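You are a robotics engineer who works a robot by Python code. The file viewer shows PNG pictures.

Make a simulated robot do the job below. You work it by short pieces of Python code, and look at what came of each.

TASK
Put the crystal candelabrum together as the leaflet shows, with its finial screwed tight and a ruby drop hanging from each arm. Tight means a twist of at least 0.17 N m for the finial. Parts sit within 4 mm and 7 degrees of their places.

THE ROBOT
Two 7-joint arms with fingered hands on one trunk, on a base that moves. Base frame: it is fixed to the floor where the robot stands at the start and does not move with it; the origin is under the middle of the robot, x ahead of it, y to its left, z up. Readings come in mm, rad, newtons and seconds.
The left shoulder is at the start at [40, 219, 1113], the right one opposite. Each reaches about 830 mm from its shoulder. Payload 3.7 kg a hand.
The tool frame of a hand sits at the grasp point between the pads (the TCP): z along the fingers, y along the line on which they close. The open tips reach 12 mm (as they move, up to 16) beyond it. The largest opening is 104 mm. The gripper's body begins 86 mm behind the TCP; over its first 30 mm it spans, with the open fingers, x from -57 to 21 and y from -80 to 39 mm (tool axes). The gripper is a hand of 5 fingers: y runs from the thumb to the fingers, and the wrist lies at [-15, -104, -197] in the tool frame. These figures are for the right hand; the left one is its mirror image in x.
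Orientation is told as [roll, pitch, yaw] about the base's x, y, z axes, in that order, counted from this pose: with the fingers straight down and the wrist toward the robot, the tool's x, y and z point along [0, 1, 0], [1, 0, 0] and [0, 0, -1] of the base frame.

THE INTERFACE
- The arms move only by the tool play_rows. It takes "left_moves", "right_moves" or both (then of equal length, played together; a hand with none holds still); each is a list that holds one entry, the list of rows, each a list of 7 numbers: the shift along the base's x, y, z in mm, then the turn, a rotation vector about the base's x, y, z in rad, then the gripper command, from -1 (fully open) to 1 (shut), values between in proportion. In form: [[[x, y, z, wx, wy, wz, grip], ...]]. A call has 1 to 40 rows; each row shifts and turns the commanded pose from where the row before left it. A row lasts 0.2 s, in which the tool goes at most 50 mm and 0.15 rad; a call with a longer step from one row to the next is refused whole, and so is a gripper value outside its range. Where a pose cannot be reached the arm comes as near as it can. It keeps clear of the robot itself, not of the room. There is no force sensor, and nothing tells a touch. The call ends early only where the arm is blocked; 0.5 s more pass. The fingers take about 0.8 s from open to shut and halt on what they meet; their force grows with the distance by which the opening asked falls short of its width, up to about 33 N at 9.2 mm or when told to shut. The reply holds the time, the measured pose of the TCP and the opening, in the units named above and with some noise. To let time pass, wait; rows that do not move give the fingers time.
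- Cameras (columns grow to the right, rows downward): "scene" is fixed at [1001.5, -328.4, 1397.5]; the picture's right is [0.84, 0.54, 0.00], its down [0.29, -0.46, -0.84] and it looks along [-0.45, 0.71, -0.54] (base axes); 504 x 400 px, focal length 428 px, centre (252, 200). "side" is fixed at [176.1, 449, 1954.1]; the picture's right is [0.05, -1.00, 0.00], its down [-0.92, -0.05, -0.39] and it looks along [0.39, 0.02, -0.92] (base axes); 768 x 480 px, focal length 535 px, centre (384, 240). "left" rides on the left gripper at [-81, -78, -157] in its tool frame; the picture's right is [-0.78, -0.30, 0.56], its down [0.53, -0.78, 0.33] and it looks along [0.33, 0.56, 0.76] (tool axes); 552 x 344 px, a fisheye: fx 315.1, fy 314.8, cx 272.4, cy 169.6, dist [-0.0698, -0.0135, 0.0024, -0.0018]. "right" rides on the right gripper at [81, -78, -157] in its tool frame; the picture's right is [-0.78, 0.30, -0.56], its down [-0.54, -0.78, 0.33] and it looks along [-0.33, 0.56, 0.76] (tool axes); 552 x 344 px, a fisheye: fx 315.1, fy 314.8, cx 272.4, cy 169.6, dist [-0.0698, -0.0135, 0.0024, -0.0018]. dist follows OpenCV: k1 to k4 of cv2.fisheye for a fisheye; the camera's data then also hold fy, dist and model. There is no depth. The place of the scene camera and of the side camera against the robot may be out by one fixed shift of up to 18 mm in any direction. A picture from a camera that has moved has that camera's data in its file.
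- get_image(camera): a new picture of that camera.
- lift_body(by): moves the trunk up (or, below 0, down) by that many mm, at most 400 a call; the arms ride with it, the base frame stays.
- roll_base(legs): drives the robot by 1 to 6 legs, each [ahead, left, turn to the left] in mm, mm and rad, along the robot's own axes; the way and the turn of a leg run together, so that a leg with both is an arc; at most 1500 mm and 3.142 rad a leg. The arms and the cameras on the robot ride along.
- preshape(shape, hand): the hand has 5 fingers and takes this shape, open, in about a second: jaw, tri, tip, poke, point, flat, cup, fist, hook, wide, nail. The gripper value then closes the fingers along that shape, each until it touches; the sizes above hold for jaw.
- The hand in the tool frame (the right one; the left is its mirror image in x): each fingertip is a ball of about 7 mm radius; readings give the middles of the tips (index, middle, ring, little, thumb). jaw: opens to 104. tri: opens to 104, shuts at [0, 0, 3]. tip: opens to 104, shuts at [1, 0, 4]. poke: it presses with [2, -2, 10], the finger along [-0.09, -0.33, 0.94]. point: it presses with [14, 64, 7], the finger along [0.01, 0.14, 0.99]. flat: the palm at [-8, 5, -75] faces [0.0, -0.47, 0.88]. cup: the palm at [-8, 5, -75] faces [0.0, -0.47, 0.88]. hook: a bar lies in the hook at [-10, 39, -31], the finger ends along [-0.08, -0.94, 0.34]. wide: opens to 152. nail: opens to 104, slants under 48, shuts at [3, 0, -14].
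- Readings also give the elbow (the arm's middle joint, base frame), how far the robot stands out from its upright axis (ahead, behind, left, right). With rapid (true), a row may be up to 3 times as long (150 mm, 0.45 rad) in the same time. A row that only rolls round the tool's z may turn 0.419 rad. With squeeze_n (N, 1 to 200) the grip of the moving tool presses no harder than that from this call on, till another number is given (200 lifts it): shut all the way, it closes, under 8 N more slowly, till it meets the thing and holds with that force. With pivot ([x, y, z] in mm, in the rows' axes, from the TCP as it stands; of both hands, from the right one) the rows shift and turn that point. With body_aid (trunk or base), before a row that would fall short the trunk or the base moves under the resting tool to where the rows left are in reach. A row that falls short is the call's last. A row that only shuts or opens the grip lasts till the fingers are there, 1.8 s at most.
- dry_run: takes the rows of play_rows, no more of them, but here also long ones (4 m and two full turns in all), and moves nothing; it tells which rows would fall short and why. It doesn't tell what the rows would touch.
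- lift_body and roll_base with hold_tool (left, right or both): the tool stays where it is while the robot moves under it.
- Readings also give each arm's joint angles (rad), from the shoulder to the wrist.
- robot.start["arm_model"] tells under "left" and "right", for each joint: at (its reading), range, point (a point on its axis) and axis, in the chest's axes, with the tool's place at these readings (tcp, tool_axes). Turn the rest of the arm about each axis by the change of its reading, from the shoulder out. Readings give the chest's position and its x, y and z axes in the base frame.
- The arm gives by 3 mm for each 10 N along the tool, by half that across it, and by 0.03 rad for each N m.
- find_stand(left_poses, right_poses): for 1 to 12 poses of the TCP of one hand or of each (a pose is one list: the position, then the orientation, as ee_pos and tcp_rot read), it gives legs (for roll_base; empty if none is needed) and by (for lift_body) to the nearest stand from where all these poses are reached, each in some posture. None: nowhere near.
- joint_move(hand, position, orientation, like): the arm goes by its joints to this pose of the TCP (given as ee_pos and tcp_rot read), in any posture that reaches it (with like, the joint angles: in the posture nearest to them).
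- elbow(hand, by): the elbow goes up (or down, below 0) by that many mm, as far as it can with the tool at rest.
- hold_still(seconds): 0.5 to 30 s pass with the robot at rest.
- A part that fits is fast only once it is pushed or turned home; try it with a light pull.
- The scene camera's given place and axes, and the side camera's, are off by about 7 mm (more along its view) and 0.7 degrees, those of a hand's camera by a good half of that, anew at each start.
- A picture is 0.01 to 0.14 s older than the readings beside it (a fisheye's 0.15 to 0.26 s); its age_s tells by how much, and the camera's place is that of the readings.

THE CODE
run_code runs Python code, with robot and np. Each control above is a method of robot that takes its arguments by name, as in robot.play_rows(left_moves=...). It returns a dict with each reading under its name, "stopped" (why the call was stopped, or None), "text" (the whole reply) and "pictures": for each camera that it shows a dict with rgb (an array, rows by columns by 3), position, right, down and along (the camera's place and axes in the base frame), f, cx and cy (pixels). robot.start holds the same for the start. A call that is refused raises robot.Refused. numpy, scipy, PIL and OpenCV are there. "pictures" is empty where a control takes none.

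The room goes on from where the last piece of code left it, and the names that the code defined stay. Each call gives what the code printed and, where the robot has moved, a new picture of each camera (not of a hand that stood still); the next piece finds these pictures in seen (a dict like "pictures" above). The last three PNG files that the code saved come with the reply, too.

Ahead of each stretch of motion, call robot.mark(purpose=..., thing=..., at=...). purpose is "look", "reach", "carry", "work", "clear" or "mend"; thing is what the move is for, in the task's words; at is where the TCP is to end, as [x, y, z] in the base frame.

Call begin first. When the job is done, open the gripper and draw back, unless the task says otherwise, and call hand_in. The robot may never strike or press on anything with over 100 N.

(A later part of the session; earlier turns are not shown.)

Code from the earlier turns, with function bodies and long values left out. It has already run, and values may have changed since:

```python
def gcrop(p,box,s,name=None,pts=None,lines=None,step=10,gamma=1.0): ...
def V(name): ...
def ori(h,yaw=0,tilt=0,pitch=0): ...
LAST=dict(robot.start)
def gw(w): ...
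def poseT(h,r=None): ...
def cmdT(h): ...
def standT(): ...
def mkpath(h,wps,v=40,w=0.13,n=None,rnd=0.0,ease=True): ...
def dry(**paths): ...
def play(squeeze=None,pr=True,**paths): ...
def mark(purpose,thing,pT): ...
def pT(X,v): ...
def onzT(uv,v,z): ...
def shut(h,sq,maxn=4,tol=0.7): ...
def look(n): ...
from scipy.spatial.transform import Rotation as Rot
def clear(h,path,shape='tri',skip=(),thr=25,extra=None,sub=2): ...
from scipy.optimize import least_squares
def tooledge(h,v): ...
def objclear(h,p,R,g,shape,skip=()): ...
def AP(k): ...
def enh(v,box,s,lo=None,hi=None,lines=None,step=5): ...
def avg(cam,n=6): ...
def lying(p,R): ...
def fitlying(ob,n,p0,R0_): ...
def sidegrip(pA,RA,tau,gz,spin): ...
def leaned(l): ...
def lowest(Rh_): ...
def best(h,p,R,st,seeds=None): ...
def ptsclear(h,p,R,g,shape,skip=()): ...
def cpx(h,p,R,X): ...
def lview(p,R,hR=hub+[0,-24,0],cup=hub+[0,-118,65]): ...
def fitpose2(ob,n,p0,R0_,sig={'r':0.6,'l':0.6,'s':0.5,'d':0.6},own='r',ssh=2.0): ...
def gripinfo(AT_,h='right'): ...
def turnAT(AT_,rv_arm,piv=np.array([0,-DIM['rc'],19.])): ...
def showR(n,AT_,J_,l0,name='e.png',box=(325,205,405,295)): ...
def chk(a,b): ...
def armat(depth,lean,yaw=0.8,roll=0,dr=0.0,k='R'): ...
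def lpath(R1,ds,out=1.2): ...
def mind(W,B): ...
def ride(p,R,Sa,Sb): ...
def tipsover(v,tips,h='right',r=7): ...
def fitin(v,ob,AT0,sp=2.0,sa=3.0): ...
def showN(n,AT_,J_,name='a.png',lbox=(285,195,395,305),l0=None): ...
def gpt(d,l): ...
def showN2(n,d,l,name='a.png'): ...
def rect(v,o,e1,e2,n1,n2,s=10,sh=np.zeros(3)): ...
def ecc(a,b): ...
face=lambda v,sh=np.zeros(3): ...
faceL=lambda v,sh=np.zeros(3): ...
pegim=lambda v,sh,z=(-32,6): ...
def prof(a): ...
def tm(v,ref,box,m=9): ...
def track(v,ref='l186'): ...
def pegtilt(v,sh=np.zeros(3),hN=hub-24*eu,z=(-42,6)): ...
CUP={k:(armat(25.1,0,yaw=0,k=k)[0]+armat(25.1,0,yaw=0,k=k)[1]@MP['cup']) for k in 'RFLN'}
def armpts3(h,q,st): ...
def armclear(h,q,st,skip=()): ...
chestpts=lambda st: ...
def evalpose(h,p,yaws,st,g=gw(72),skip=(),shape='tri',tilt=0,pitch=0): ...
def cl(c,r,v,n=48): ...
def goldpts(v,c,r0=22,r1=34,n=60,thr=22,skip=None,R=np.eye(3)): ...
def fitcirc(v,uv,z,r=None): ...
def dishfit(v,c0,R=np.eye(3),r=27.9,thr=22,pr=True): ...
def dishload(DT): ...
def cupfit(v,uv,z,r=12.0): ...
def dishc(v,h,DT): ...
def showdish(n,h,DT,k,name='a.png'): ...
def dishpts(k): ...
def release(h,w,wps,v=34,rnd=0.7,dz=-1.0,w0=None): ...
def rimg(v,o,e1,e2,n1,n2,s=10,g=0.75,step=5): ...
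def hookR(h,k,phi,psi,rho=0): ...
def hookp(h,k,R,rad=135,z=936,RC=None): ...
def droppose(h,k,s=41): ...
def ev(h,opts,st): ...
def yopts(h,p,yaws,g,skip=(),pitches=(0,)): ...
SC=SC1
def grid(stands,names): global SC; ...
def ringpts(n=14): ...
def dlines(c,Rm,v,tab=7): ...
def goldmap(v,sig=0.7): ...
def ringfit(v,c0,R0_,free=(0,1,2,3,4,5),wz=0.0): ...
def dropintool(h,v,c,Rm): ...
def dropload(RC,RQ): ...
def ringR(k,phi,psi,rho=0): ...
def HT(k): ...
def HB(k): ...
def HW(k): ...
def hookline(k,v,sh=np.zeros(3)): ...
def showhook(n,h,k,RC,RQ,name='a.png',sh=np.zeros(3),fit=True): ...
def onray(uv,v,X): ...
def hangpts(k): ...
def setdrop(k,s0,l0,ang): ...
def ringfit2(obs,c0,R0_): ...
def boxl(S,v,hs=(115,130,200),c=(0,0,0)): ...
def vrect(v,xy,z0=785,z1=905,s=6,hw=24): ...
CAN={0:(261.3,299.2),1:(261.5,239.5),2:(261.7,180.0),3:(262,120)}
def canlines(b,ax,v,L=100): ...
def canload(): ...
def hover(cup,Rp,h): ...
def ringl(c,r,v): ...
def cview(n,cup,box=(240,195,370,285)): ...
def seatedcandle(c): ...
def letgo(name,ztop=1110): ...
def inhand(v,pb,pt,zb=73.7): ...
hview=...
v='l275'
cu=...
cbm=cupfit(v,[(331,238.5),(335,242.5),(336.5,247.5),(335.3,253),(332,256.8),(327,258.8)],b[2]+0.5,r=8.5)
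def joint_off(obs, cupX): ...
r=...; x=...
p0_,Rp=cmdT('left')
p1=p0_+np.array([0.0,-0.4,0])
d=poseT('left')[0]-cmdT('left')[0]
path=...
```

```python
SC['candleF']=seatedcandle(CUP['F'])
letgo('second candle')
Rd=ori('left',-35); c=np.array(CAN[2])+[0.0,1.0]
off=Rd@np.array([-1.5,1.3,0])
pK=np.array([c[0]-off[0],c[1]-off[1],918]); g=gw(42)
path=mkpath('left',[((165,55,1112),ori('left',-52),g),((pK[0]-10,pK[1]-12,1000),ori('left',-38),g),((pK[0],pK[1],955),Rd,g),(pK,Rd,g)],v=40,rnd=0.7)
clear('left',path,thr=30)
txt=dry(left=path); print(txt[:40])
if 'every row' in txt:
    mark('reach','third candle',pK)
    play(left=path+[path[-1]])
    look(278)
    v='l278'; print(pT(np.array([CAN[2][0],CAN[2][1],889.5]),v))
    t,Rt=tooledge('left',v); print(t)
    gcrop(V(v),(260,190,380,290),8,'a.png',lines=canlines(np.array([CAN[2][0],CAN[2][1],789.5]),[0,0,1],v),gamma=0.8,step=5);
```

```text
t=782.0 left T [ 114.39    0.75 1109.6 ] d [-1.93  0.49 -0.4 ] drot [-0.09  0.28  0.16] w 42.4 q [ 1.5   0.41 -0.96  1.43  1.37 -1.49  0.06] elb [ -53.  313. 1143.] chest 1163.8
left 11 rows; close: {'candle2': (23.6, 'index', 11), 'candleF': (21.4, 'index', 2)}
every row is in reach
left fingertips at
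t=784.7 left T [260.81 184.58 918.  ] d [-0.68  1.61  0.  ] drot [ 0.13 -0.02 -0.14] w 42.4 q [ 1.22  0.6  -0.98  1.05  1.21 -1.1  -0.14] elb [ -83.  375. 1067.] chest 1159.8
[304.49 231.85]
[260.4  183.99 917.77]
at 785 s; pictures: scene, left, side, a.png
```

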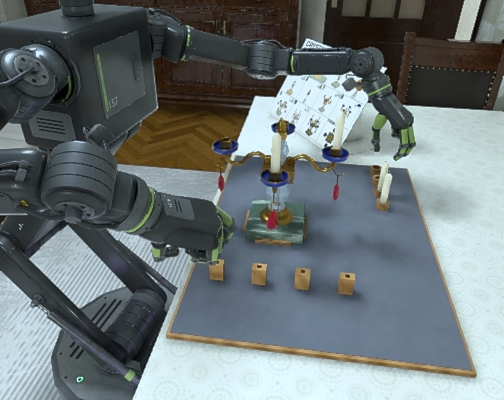

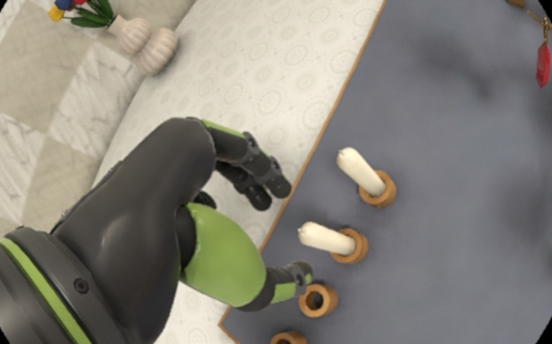

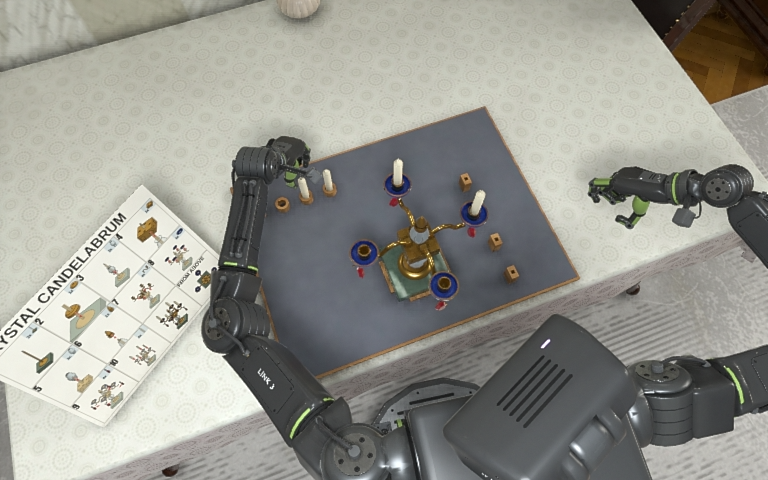

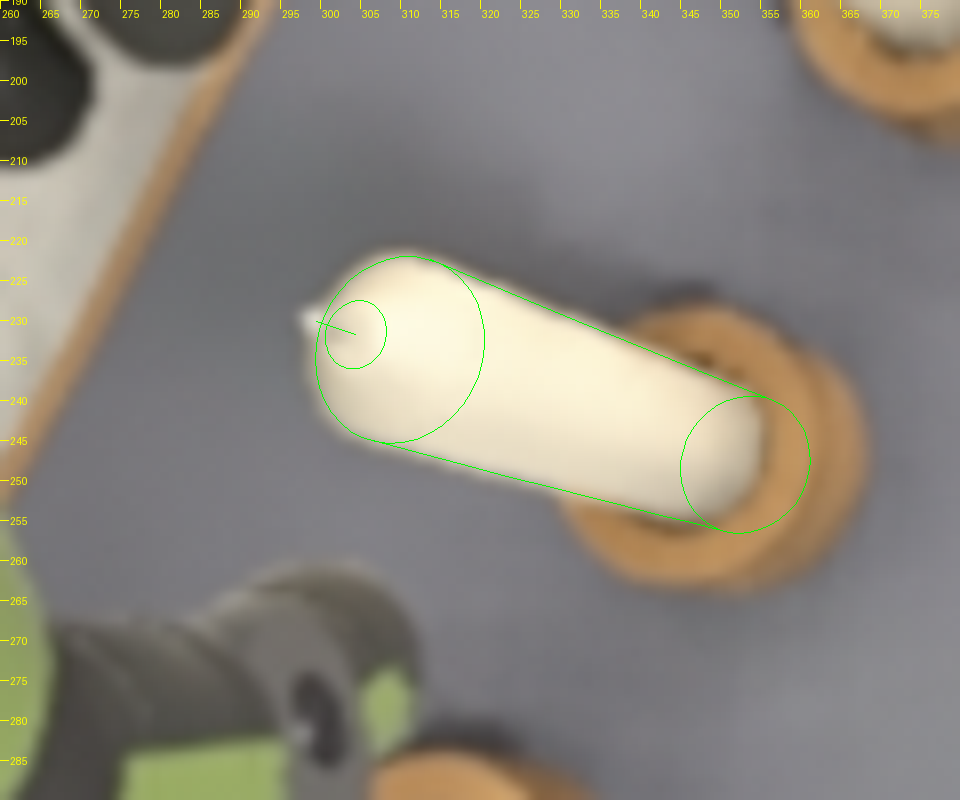

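```python
top=onzT((303.3,231.5),v,889.5); print(top)
p0_,Rd=cmdT('left')
pG=np.r_[(top-Rd@np.array([-1.7,1.3,0])+(p0_-t))[:2],864]; print(pG,p0_)
path=mkpath('left',[(pG,Rd)],v=20)
clear('left',path,thr=30)
mark('reach','third candle',pG)
play(left=path+[path[-1]])
look(279)
v='l279'; t,Rt=tooledge('left',v); cb=np.array([-0.4,1.3,73.7]); b=t+Rt@cb
gcrop(V(v),(230,180,360,290),7,'a.png',lines=canlines(b,-Rt[:,2],v),gamma=0.8,step=5);
```

```text
[262.67 180.2  889.5 ]
[263.68 181.32 864.  ] [261.5  182.97 918.  ]
left 5 rows; close: {'candle2': (10.6, 'thumb', 5), 'candle3': (25.2, 'index', 5)}
t=786.8 left T [263.26 182.25 865.  ] d [-0.42  0.93  1.  ] drot [ 0.13 -0.02 -0.14] w 42.4 q [ 1.15  0.57 -1.01  0.98  1.21 -0.99 -0.19] elb [ -88.  367. 1050.] chest 1160.3
at 787 s; pictures: scene, left, side, a.png
```

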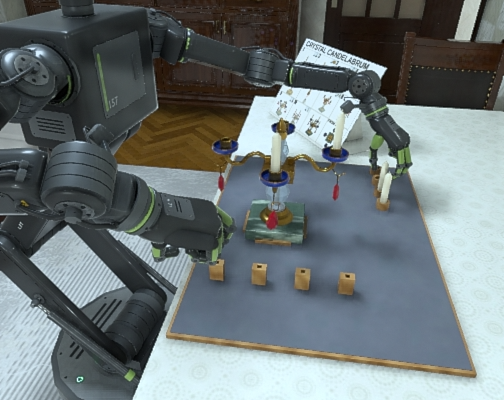

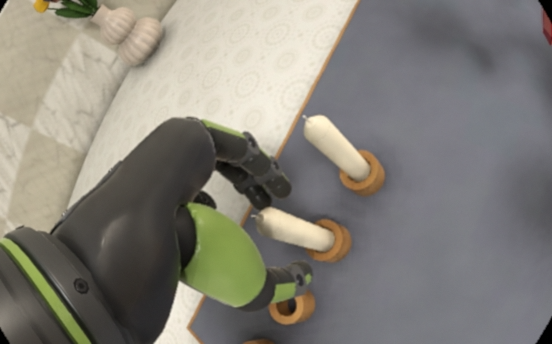

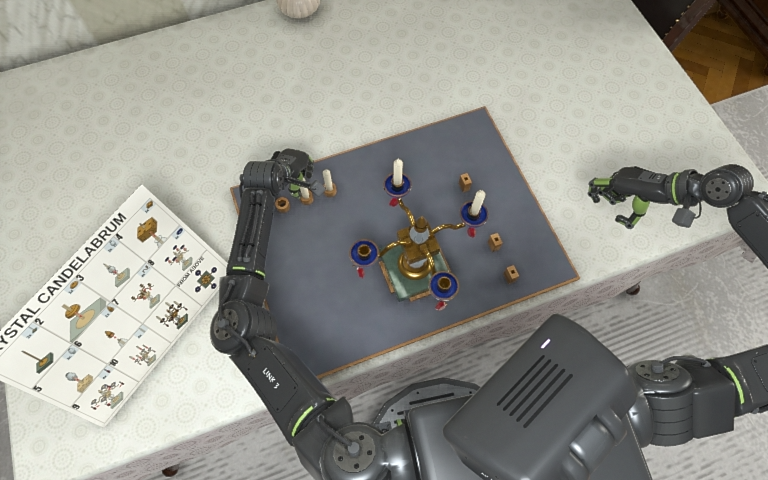

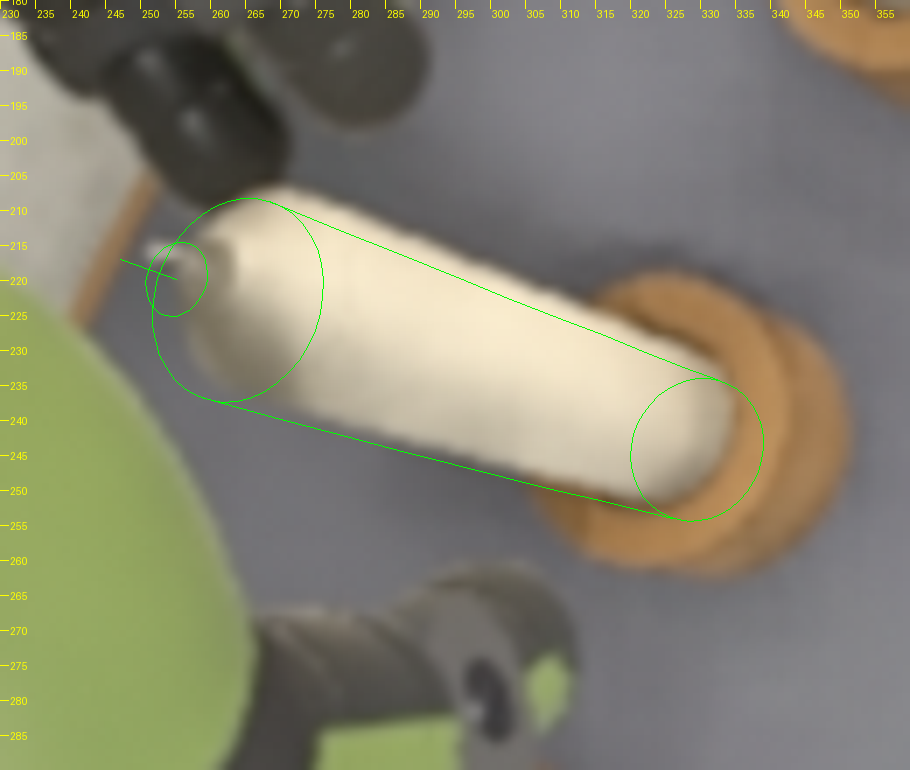

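```python
X=Rt.T@(onzT((259.3,218.6),v,t[2]+25.8)-t); print(X)
p0_,Rd=cmdT('left')
dv=Rd@np.array([np.clip((X[0]+0.4)*0.7,-2,2),0,0]); print(dv)
play(left=[(p0_+dv,Rd,gw(32))],pr=False)
shut('left',7)
w=LAST['left_grip_width']
if 6.5<w<12.5:
    SC.pop('candle2',None)
    p0_,Rd=cmdT('left')
    Rp=ori('left',-100); pH=hover(CUP['N'],Rp,7)
    mark('carry','third candle',pH)
    path=mkpath('left',[(p0_+[0,0,40],Rd)],v=14)
    play(left=path+[path[-1]])
    look(280)
    print(LAST['left_grip_width'],LAST['left_fingertips'])
    v='l280'; t,Rt=tooledge('left',v); b=t+Rt@cb
    gcrop(V(v),(230,180,360,290),7,'a.png',lines=canlines(b,-Rt[:,2],v),gamma=0.8,step=5);
```

```text
[ -2.84   0.91 -25.81]
[-0.98 -1.4   0.  ]
widths [10.9, 11.4] [[-7.7, 12.5, 2.9], [9.5, 9.3, 3.3], [25.4, -6.2, -63.1], [35.8, -6.5, -67.3], [-0.2, -13.8, 2.8]]
t=789.8 left T [262.6  180.57 864.5 ] d [-0.1   0.65  0.5 ] drot [ 0.13 -0.02 -0.14] w 11.4 q [ 1.14  0.57 -1.01  0.99  1.21 -0.99 -0.18] elb [ -89.  369. 1047.] chest 1160.3
t=791.2 left T [262.19 179.66 904.4 ] d [-0.52 -0.26  0.4 ] drot [ 0.13 -0.02 -0.14] w 11.4 q [ 1.2   0.59 -0.99  1.03  1.21 -1.07 -0.15] elb [ -83.  369. 1064.] chest 1160.3
11.4 [[-7.9, 14.7, 3.3], [9.5, 9.3, 3.3], [25.4, -6.2, -63.1], [37.2, -5.8, -68.5], [-0.2, -13.8, 2.8]]
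at 791 s; pictures: scene, left, side, a.png
```

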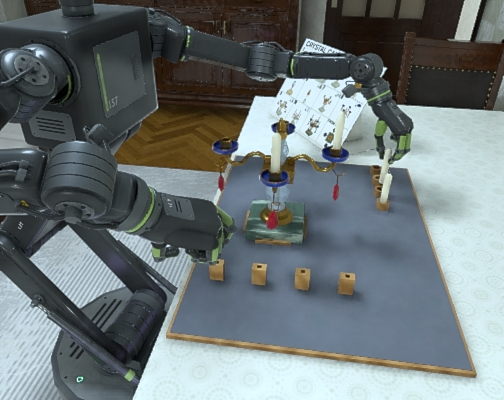

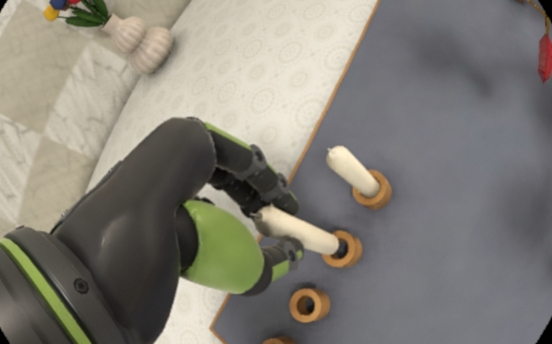

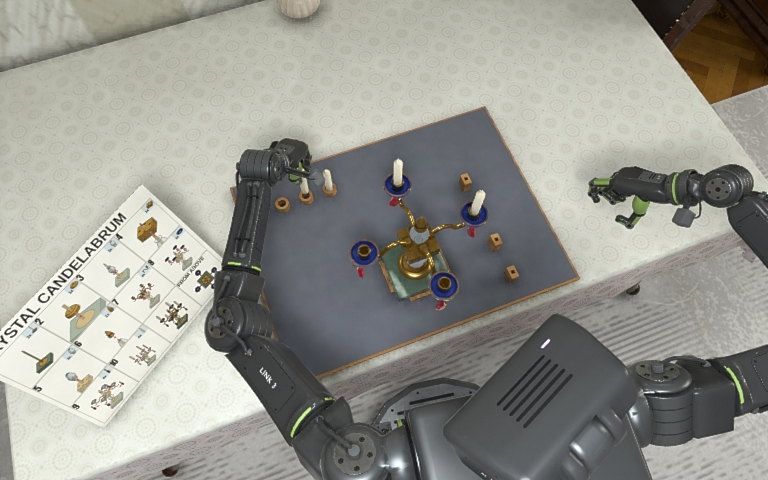

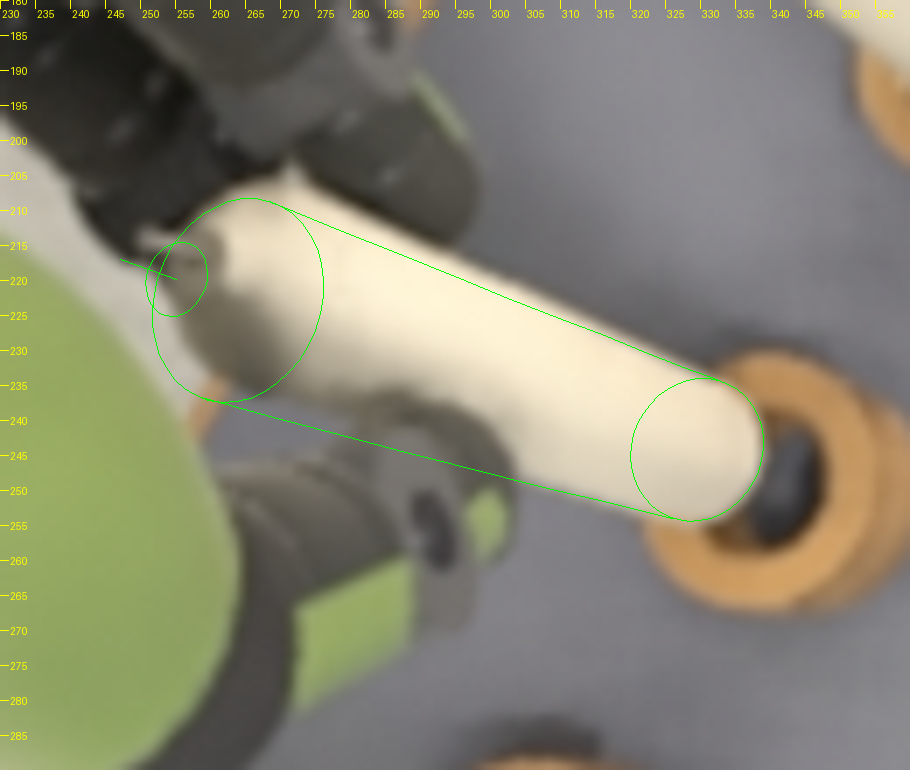

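```python
bb,tp=inhand(v,(329.6,244.2),(258.2,216.8),zb=74.0); print(bb,tp)
cb=bb.copy(); axT=(tp-bb)/np.linalg.norm(tp-bb)
def upright(R,axT):
    a=R@axT; w_=np.cross(a,[0,0,1]); return Rot.from_rotvec(w_/np.linalg.norm(w_)*np.arcsin(np.linalg.norm(w_))*0.85).as_matrix()@R
Rp=upright(ori('left',-100),axT); pH=hover(CUP['N'],Rp,7)+np.array([0,0.5,0])
p0_,Rd=cmdT('left')
path=mkpath('left',[((p0_[0],p0_[1],990),Rd),((170,170,1095),ori('left',-48)),((10,135,1118),ori('left',-72)),((pH[0]+15,pH[1]+40,1114),ori('left',-96)),((pH[0],pH[1],1104),Rp),(pH,Rp)],v=40,rnd=0.7)
clear('left',path,extra=canload(),thr=50)
print([objclear('left',hover(CUP['N'],Rp,-24),Rp,g_,'tri') for g_ in (gw(17),gw(42))])
txt=dry(left=path); print(txt[:300])
```

```text
[-0.42  1.38 74.  ] [ -2.65   2.12 -26.01]
left 17 rows; close: {'mat': (45.5, 'load', 1), 'candle3': (36.7, 'index', 1), 'armL': (38.5, 'load', 11), 'armN': (8.0, 'load', 17), 'dishN': (28.0, 'load', 17)}
[(39.3, 'middle', 'armN'), (42.5, 'index', 'armN')]
every row is in reach
left fingertips at the last pose, as now bent (base frame): [[510.0, 347.0, 1081.0], [525.0, 356.0, 1081.0], [538.0, 376.0, 1146.0], [550.0, 379.0, 1152.0], [511.0, 375.0, 1081.0]]
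at 791 s; pictures: scene, side
```

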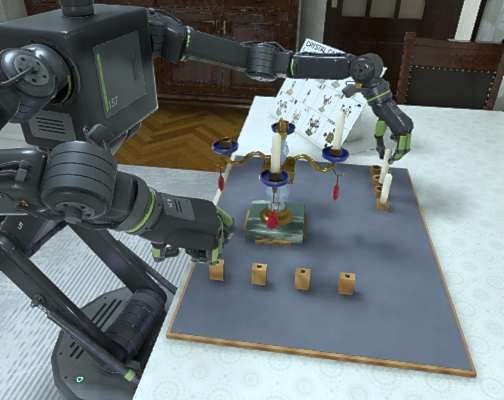

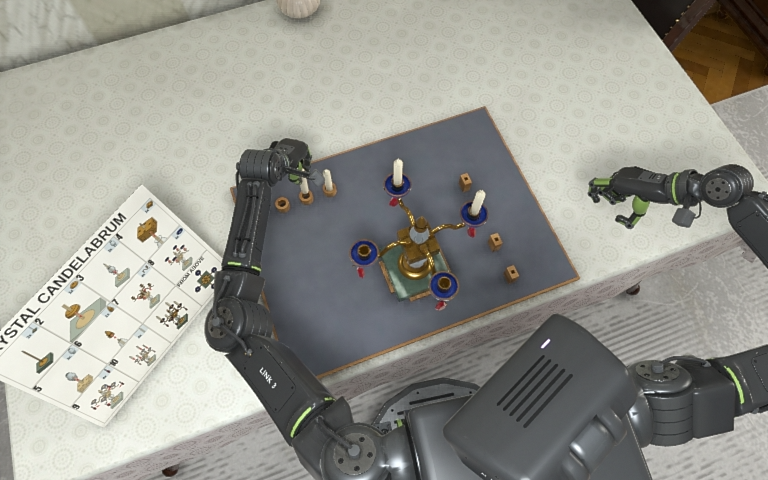

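```python
st=standT(); q=np.array(LAST['left_joint angles']); ok=True
for p_,R_,g_ in path[::3]+[path[-1]]:
    s_,q=best('left',p_,R_,st,seeds=[q])[0]
    ac=armclear('left',q,st); print(p_.round(),s_,q,ac)
    ok&=ac[0][0]>25
if ok:
    mark('carry','third candle',pH)
    play(left=path+[path[-1]])
    look(281)
    print(LAST['left_grip_width'],LAST['left_fingertips'])
    t,Rt,b=hview(281,CUP['N'])
```

```text
[263. 180. 914.] 0.89 [ 1.21  0.58 -0.95  1.04  1.19 -1.11 -0.15] ((148, 'dishL'), [-80.0, 368.0, 1068.0])
[ 239.  177. 1015.] 0.71 [ 1.37  0.64 -0.96  1.16  1.28 -1.3  -0.11] ((198, 'dishL'), [-77.0, 383.0, 1112.0])
[ 156.  166. 1093.] 0.57 [ 1.5   0.79 -1.    1.45  1.51 -1.44 -0.08] ((233, 'candleF'), [-97.0, 424.0, 1148.0])
[  42.  141. 1113.] 0.55 [ 1.55  0.91 -1.01  1.81  1.75 -1.46 -0.08] ((231, 'armL'), [-119.0, 454.0, 1160.0])
[ -56.   79. 1116.] 0.5 [ 1.59  0.83 -1.02  2.02  1.91 -1.42 -0.08] ((216, 'finial'), [-104.0, 434.0, 1169.0])
[-112.    7. 1090.] 0.44 [ 1.57  0.62 -1.09  2.07  1.88 -1.34 -0.06] ((168, 'finial'), [-71.0, 376.0, 1163.0])
[-114.    3. 1084.] 0.44 [ 1.56  0.61 -1.1   2.07  1.86 -1.32 -0.06] ((161, 'finial'), [-70.0, 373.0, 1160.0])
t=795.7 left T [-114.01    2.49 1083.7 ] d [-0.29 -0.31 -0.34] drot [-0.06  0.19  0.05] w 9.6 q [ 1.39  0.52 -0.91  2.08  1.75 -1.49 -0.02] elb [ -63.  349. 1114.] chest 1157.2
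9.6 [[-7.3, 12.5, 4.4], [8.7, 7.9, 4.4], [25.0, -3.8, -66.2], [37.2, -6.0, -70.2], [-0.2, -13.8, 2.8]]
tcp [-114.92    3.15 1083.34] bottom [-117.39    1.36 1009.4 ]
at 796 s; pictures: scene, left, side, a.png, b.png
```

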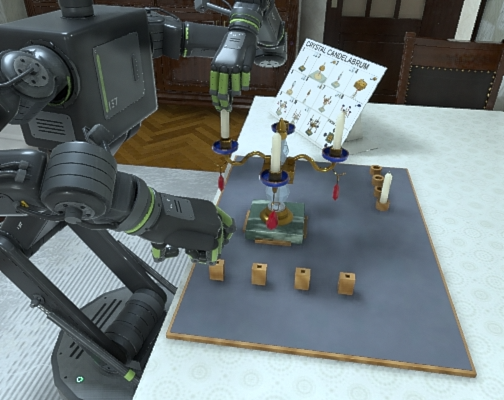

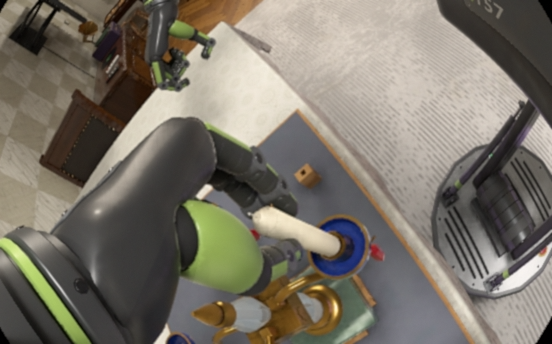

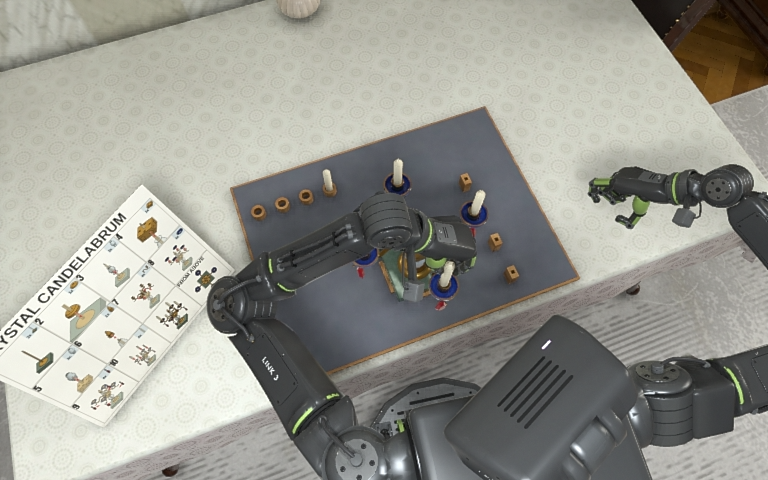

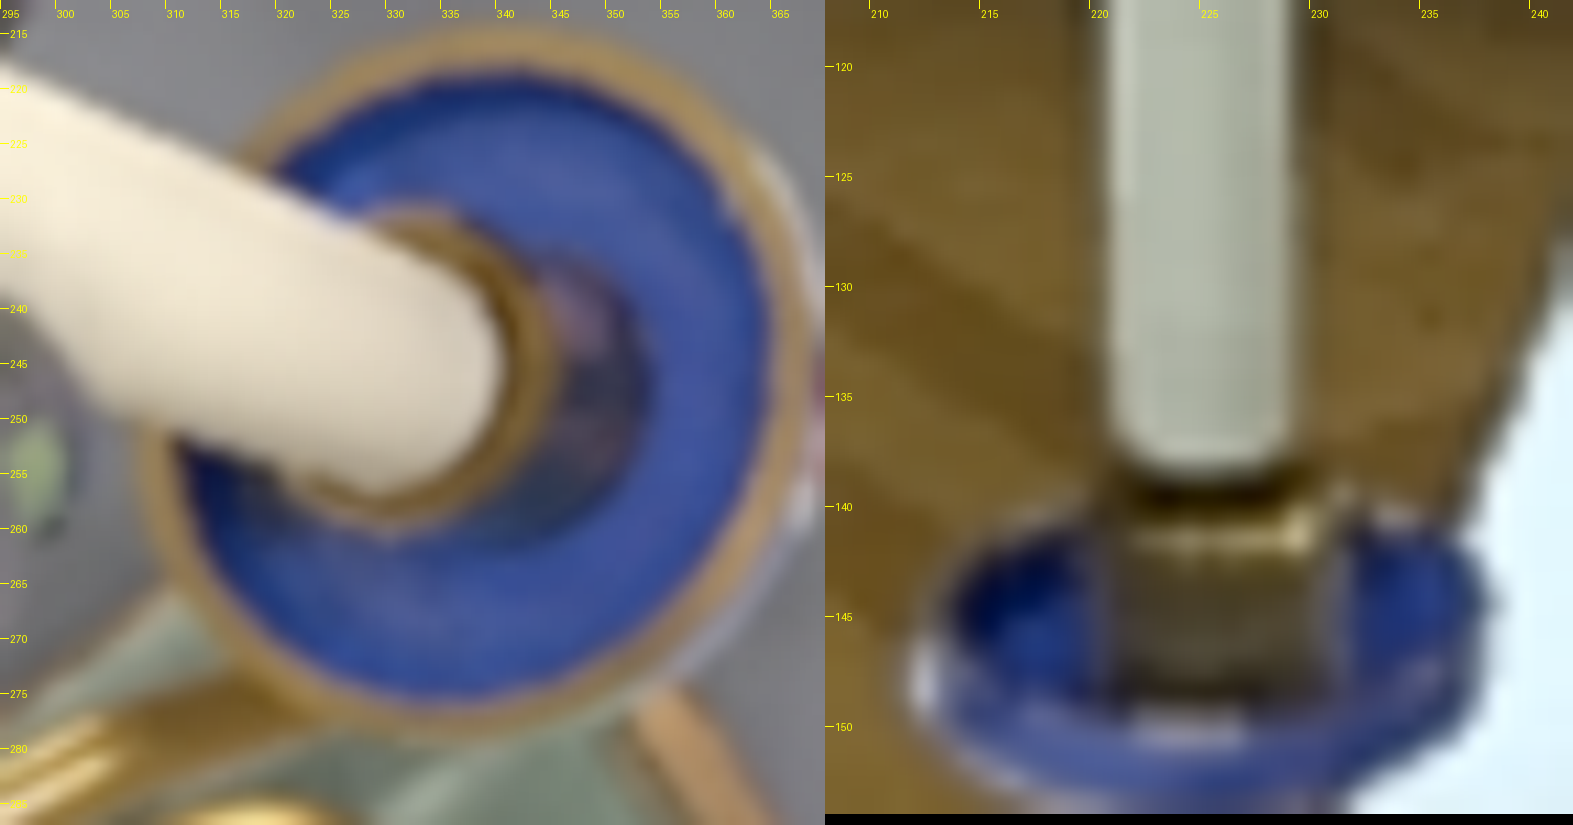

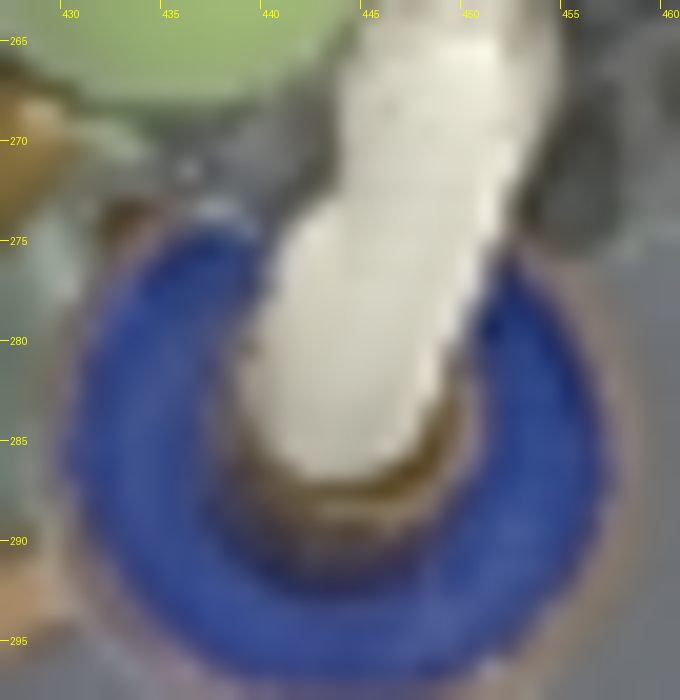

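```python
v='l281'
cu=cupfit(v,[(328,231),(333,230.2),(339,232.5),(344,238.5),(346,245),(344.3,252.3),(339.5,258),(332,260.8),(326,260),(321,257)],1002,r=12.4)
cbm=cupfit(v,[(335,235.8),(339,240),(340.6,245.5),(339.3,251),(335.5,255.3),(330,256.8)],b[2]+0.5,r=8.5)
print(cu-cbm)
x,r=joint_off([(v,pT(cu,v),pT(cbm,v),1.5),('s281',(225.7,139.3),(225.0,135.9),1),('d281',(444.6,283.0),(443.9,282.2),1)],CUP['N']); print(x,r)
bb,tp=inhand(v,pT(cbm,v),(256,215.5),zb=74.0)
gcrop(V(v),(230,180,360,290),7,'a.png',lines=canlines(np.r_[cbm[:2],b[2]],[0,0,1],v),gamma=0.8,step=5);
```

```text
cup [-116.33    1.35] res 0.26
cup [-117.49    3.89] res 0.12
[ 1.16 -2.54 -7.9 ]
[-0.94  2.23  7.04] [-0.05  0.01  0.39 -0.08  0.2   0.46]
at 796 s; pictures: a.png
```

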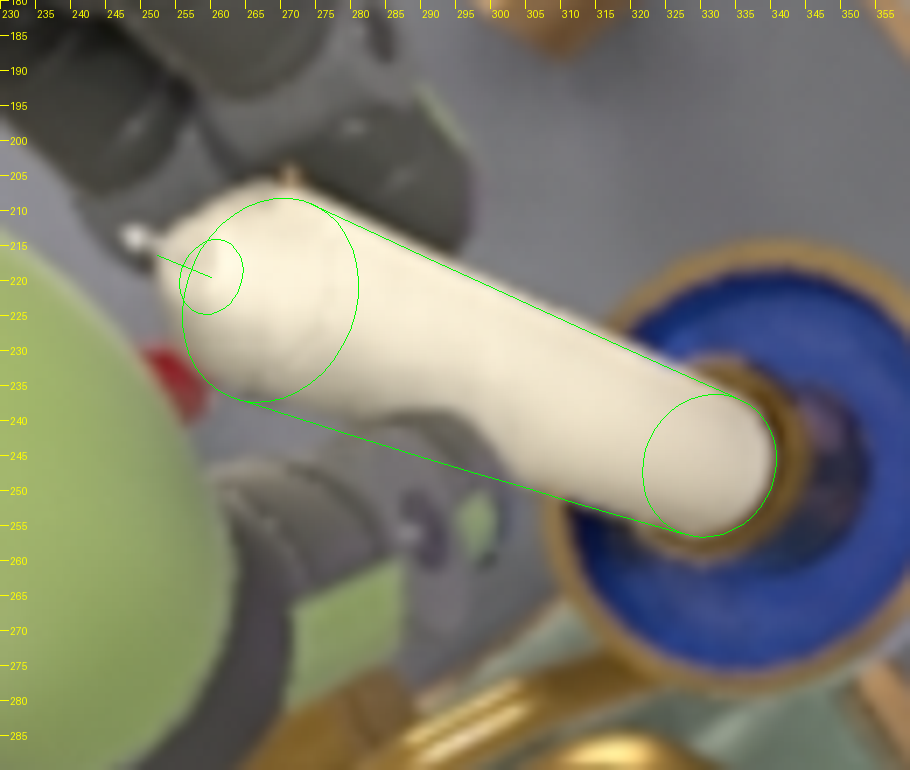

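```python
p0_,Rp=cmdT('left')
path=mkpath('left',[(p0_+np.array([0.9,-2.1,-4]),Rp)],n=2)
play(left=path+[path[-1]])
look(282)
t,Rt,b=hview(282,CUP['N'])
```

```text
t=796.3 left T [-113.35    1.3  1079.7 ] d [-0.52  0.6  -0.34] drot [-0.06  0.19  0.05] w 9.5 q [ 1.38  0.52 -0.91  2.08  1.74 -1.49 -0.02] elb [ -66.  350. 1108.] chest 1157.2
tcp [-112.56    3.75 1079.66] bottom [-114.97    2.14 1005.71]
at 796 s; pictures: scene, left, side, a.png, b.png
```

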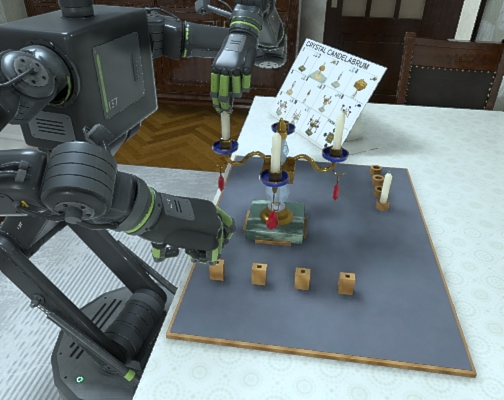

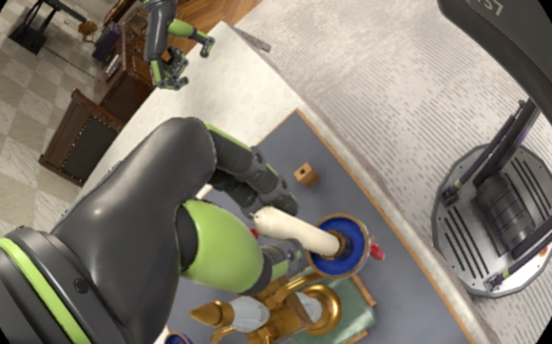

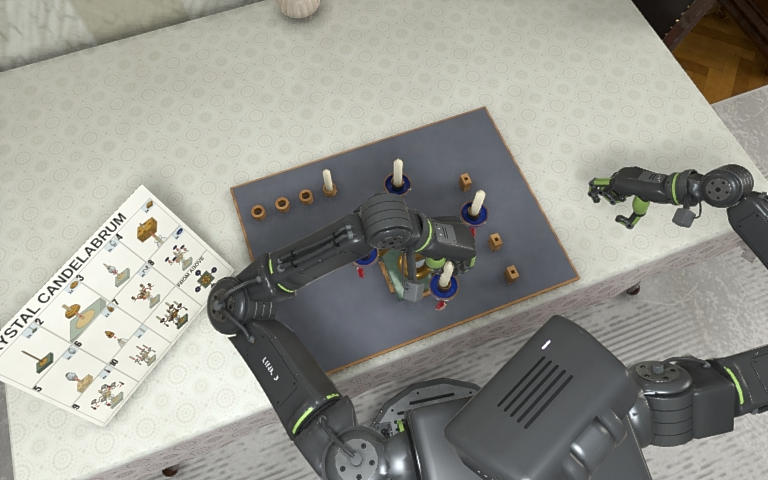

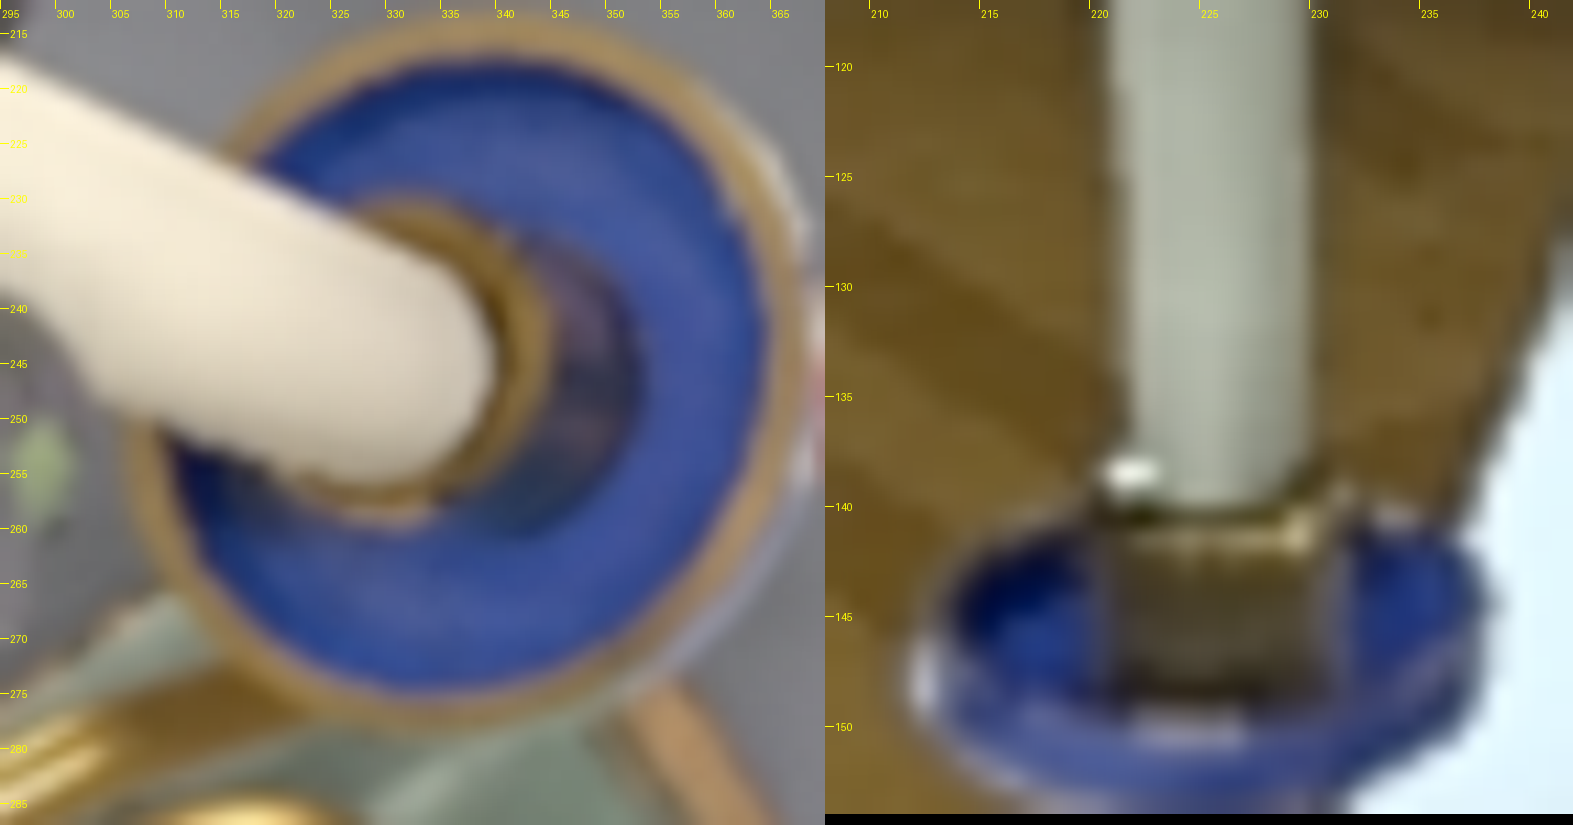

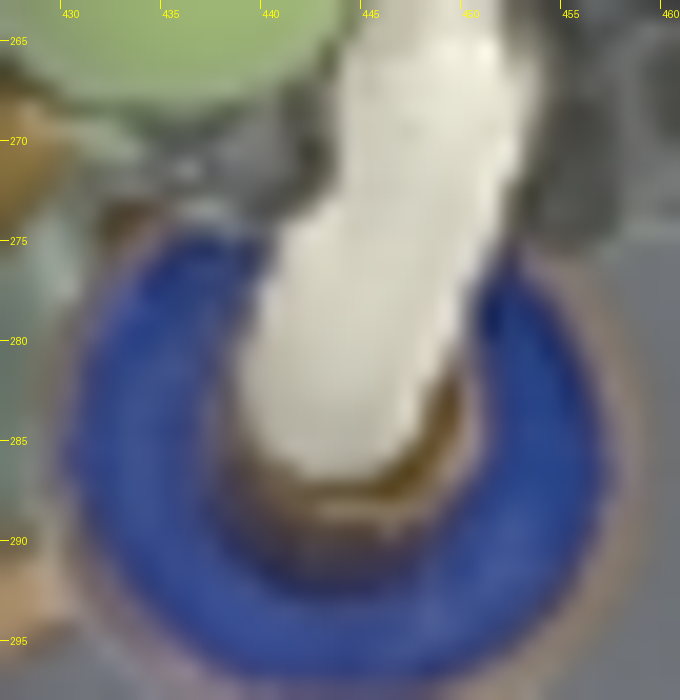

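```python
v='l282'
cu=cupfit(v,[(327,230.3),(332,229.3),(338,231.5),(343.3,237.5),(345.3,244),(343.5,251.3),(338.5,257),(331,260),(325,259),(320,256)],1002,r=12.4)
cbm=cupfit(v,[(334.5,235.6),(338.5,240),(340.1,245.5),(338.8,250.7),(335,254.8),(329.5,256.2)],b[2]+0.5,r=8.5)
print(cu-cbm)
x,r=joint_off([(v,pT(cu,v),pT(cbm,v),1.5),('s282',(225.7,139.3),(225.7,137.8),1),('d282',(444.6,283.0),(443.6,282.4),1)],CUP['N']); print(x,r)
p0_,Rp=cmdT('left')
path=mkpath('left',[(p0_+np.array([-x[0]*0.8,-x[1],-0.8]),Rp)],n=1)
play(left=path+[path[-1]])
look(283)
t,Rt,b=hview(283,CUP['N'])
```

```text
cup [-114.64    2.19] res 0.24
cup [-114.91    4.06] res 0.11
[ 0.27 -1.88 -4.21]
[0.09 1.49 3.02] [-0.04  0.11  0.14 -0.08  0.42  0.31]
t=796.9 left T [-113.29   -0.26 1078.8 ] d [-0.4   0.53 -0.44] drot [-0.06  0.19  0.11] w 9.5 q [ 1.38  0.51 -0.92  2.08  1.74 -1.48 -0.02] elb [ -65.  348. 1106.] chest 1157.2
tcp [-112.53    0.8  1077.88] bottom [-114.89   -0.87 1003.93]
at 797 s; pictures: scene, side, a.png, b.png
```

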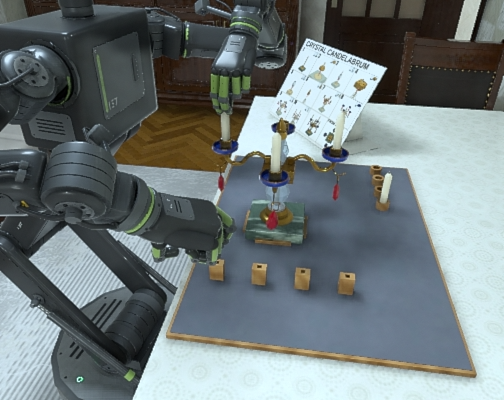

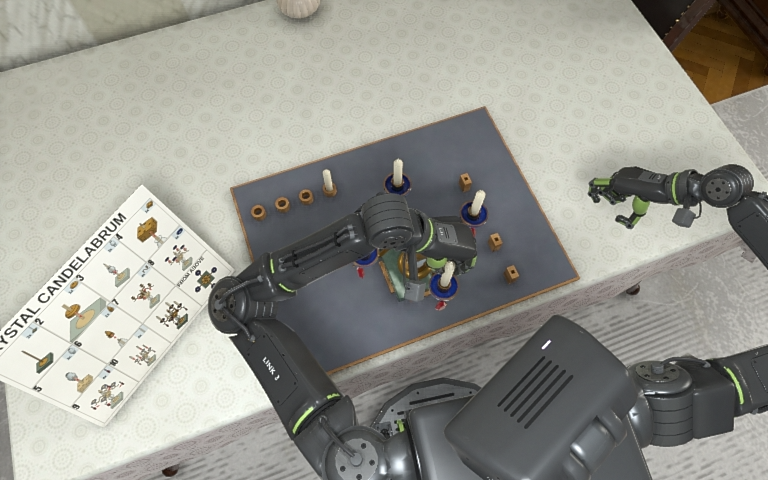

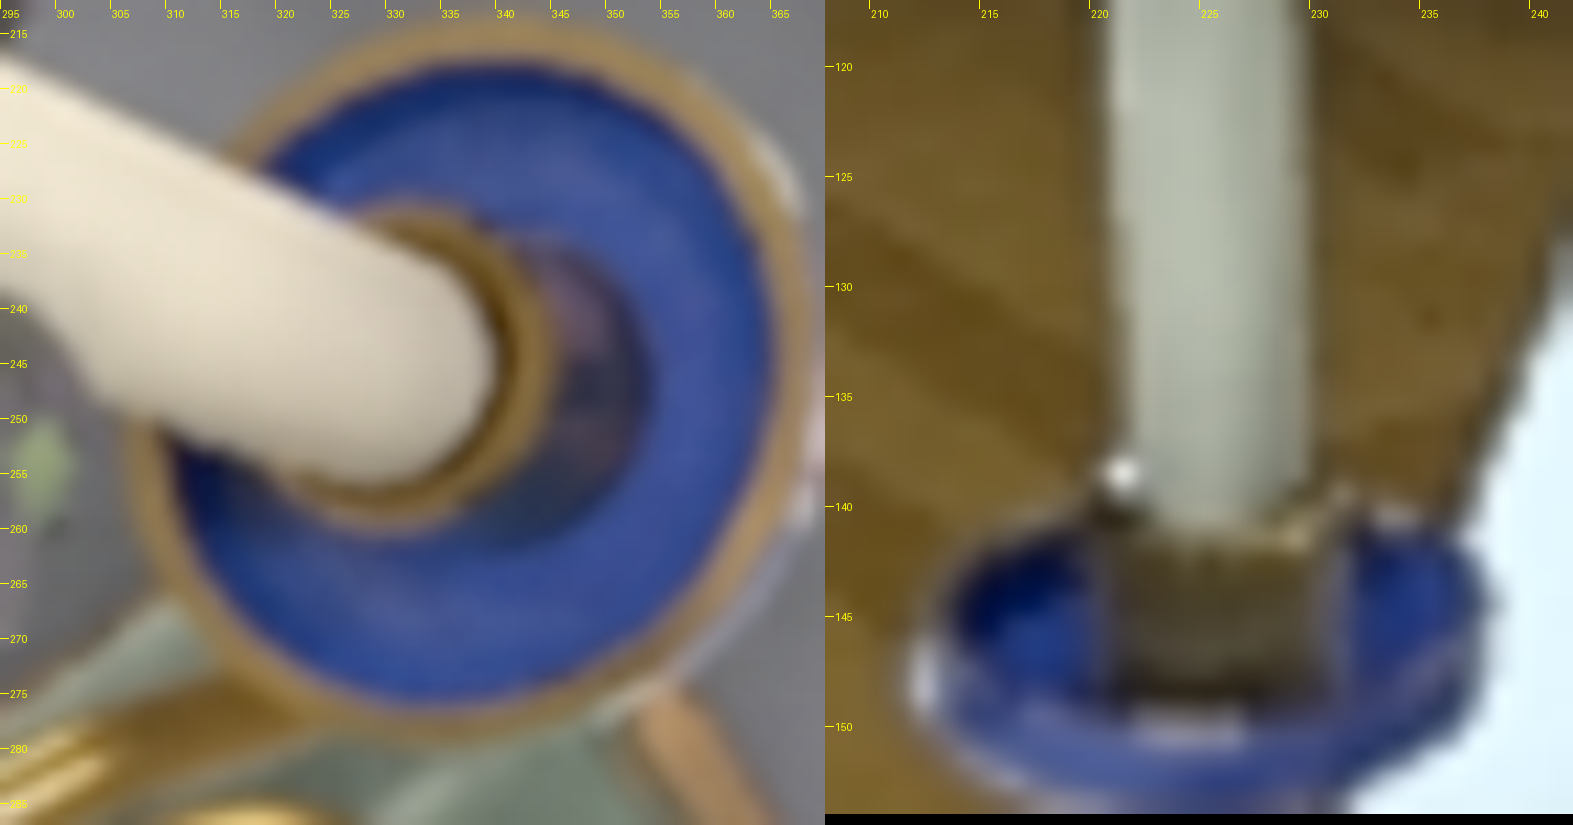

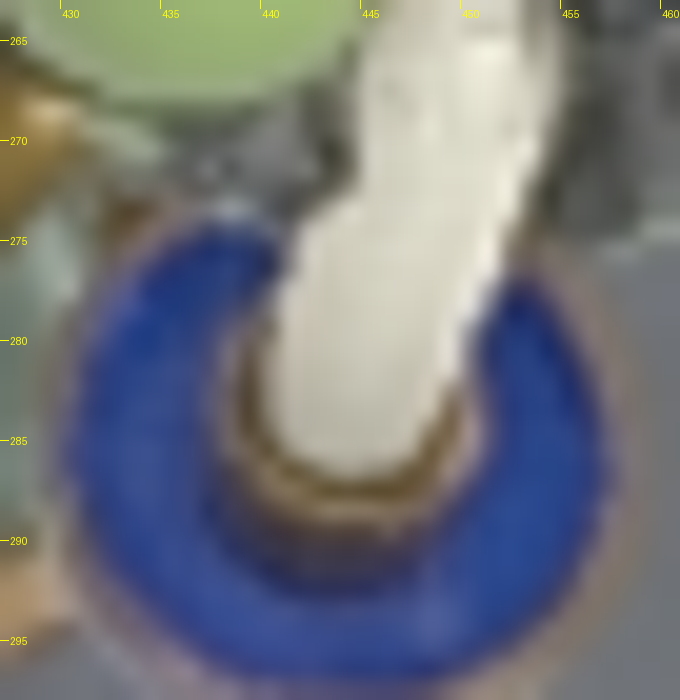

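```python
p0_,Rp=cmdT('left')
path=mkpath('left',[(np.r_[p0_[0],p0_[1]+0.1,1067],Rp)],v=4)
play(left=path)
d=poseT('left')[0]-cmdT('left')[0]
if d[2]<2.0:
    path=mkpath('left',[(np.r_[p0_[0],p0_[1]+0.4,1052.3],Rp)],v=4.5)
    play(left=path+[path[-1]])
look(284)
print(LAST['left_grip_width'],LAST['left_fingertips'])
cview(284,CUP['N']);
```

```text
t=798.7 left T [-112.92   -0.65 1066.9 ] d [-0.03  0.04 -0.1 ] drot [-0.06  0.19  0.11] w 10.9 q [ 1.35  0.52 -0.93  2.09  1.72 -1.47 -0.04] elb [ -65.  351. 1100.] chest 1157.2
t=800.6 left T [-112.12   -0.58 1052.1 ] d [ 0.78 -0.19 -0.2 ] drot [-0.18  0.21  0.11] w 11.7 q [ 1.32  0.53 -0.94  2.11  1.69 -1.45 -0.04] elb [ -70.  354. 1092.] chest 1157.2
11.7 [[-9.3, 11.9, 3.4], [9.3, 7.9, 2.3], [25.4, -3.9, -65.8], [37.6, -6.1, -69.6], [-0.2, -12.5, 1.6]]
tcp [-112.81    1.03 1051.55] bottom [-115.16   -0.69  977.6 ]
at 801 s; pictures: scene, left, side, a.png
```

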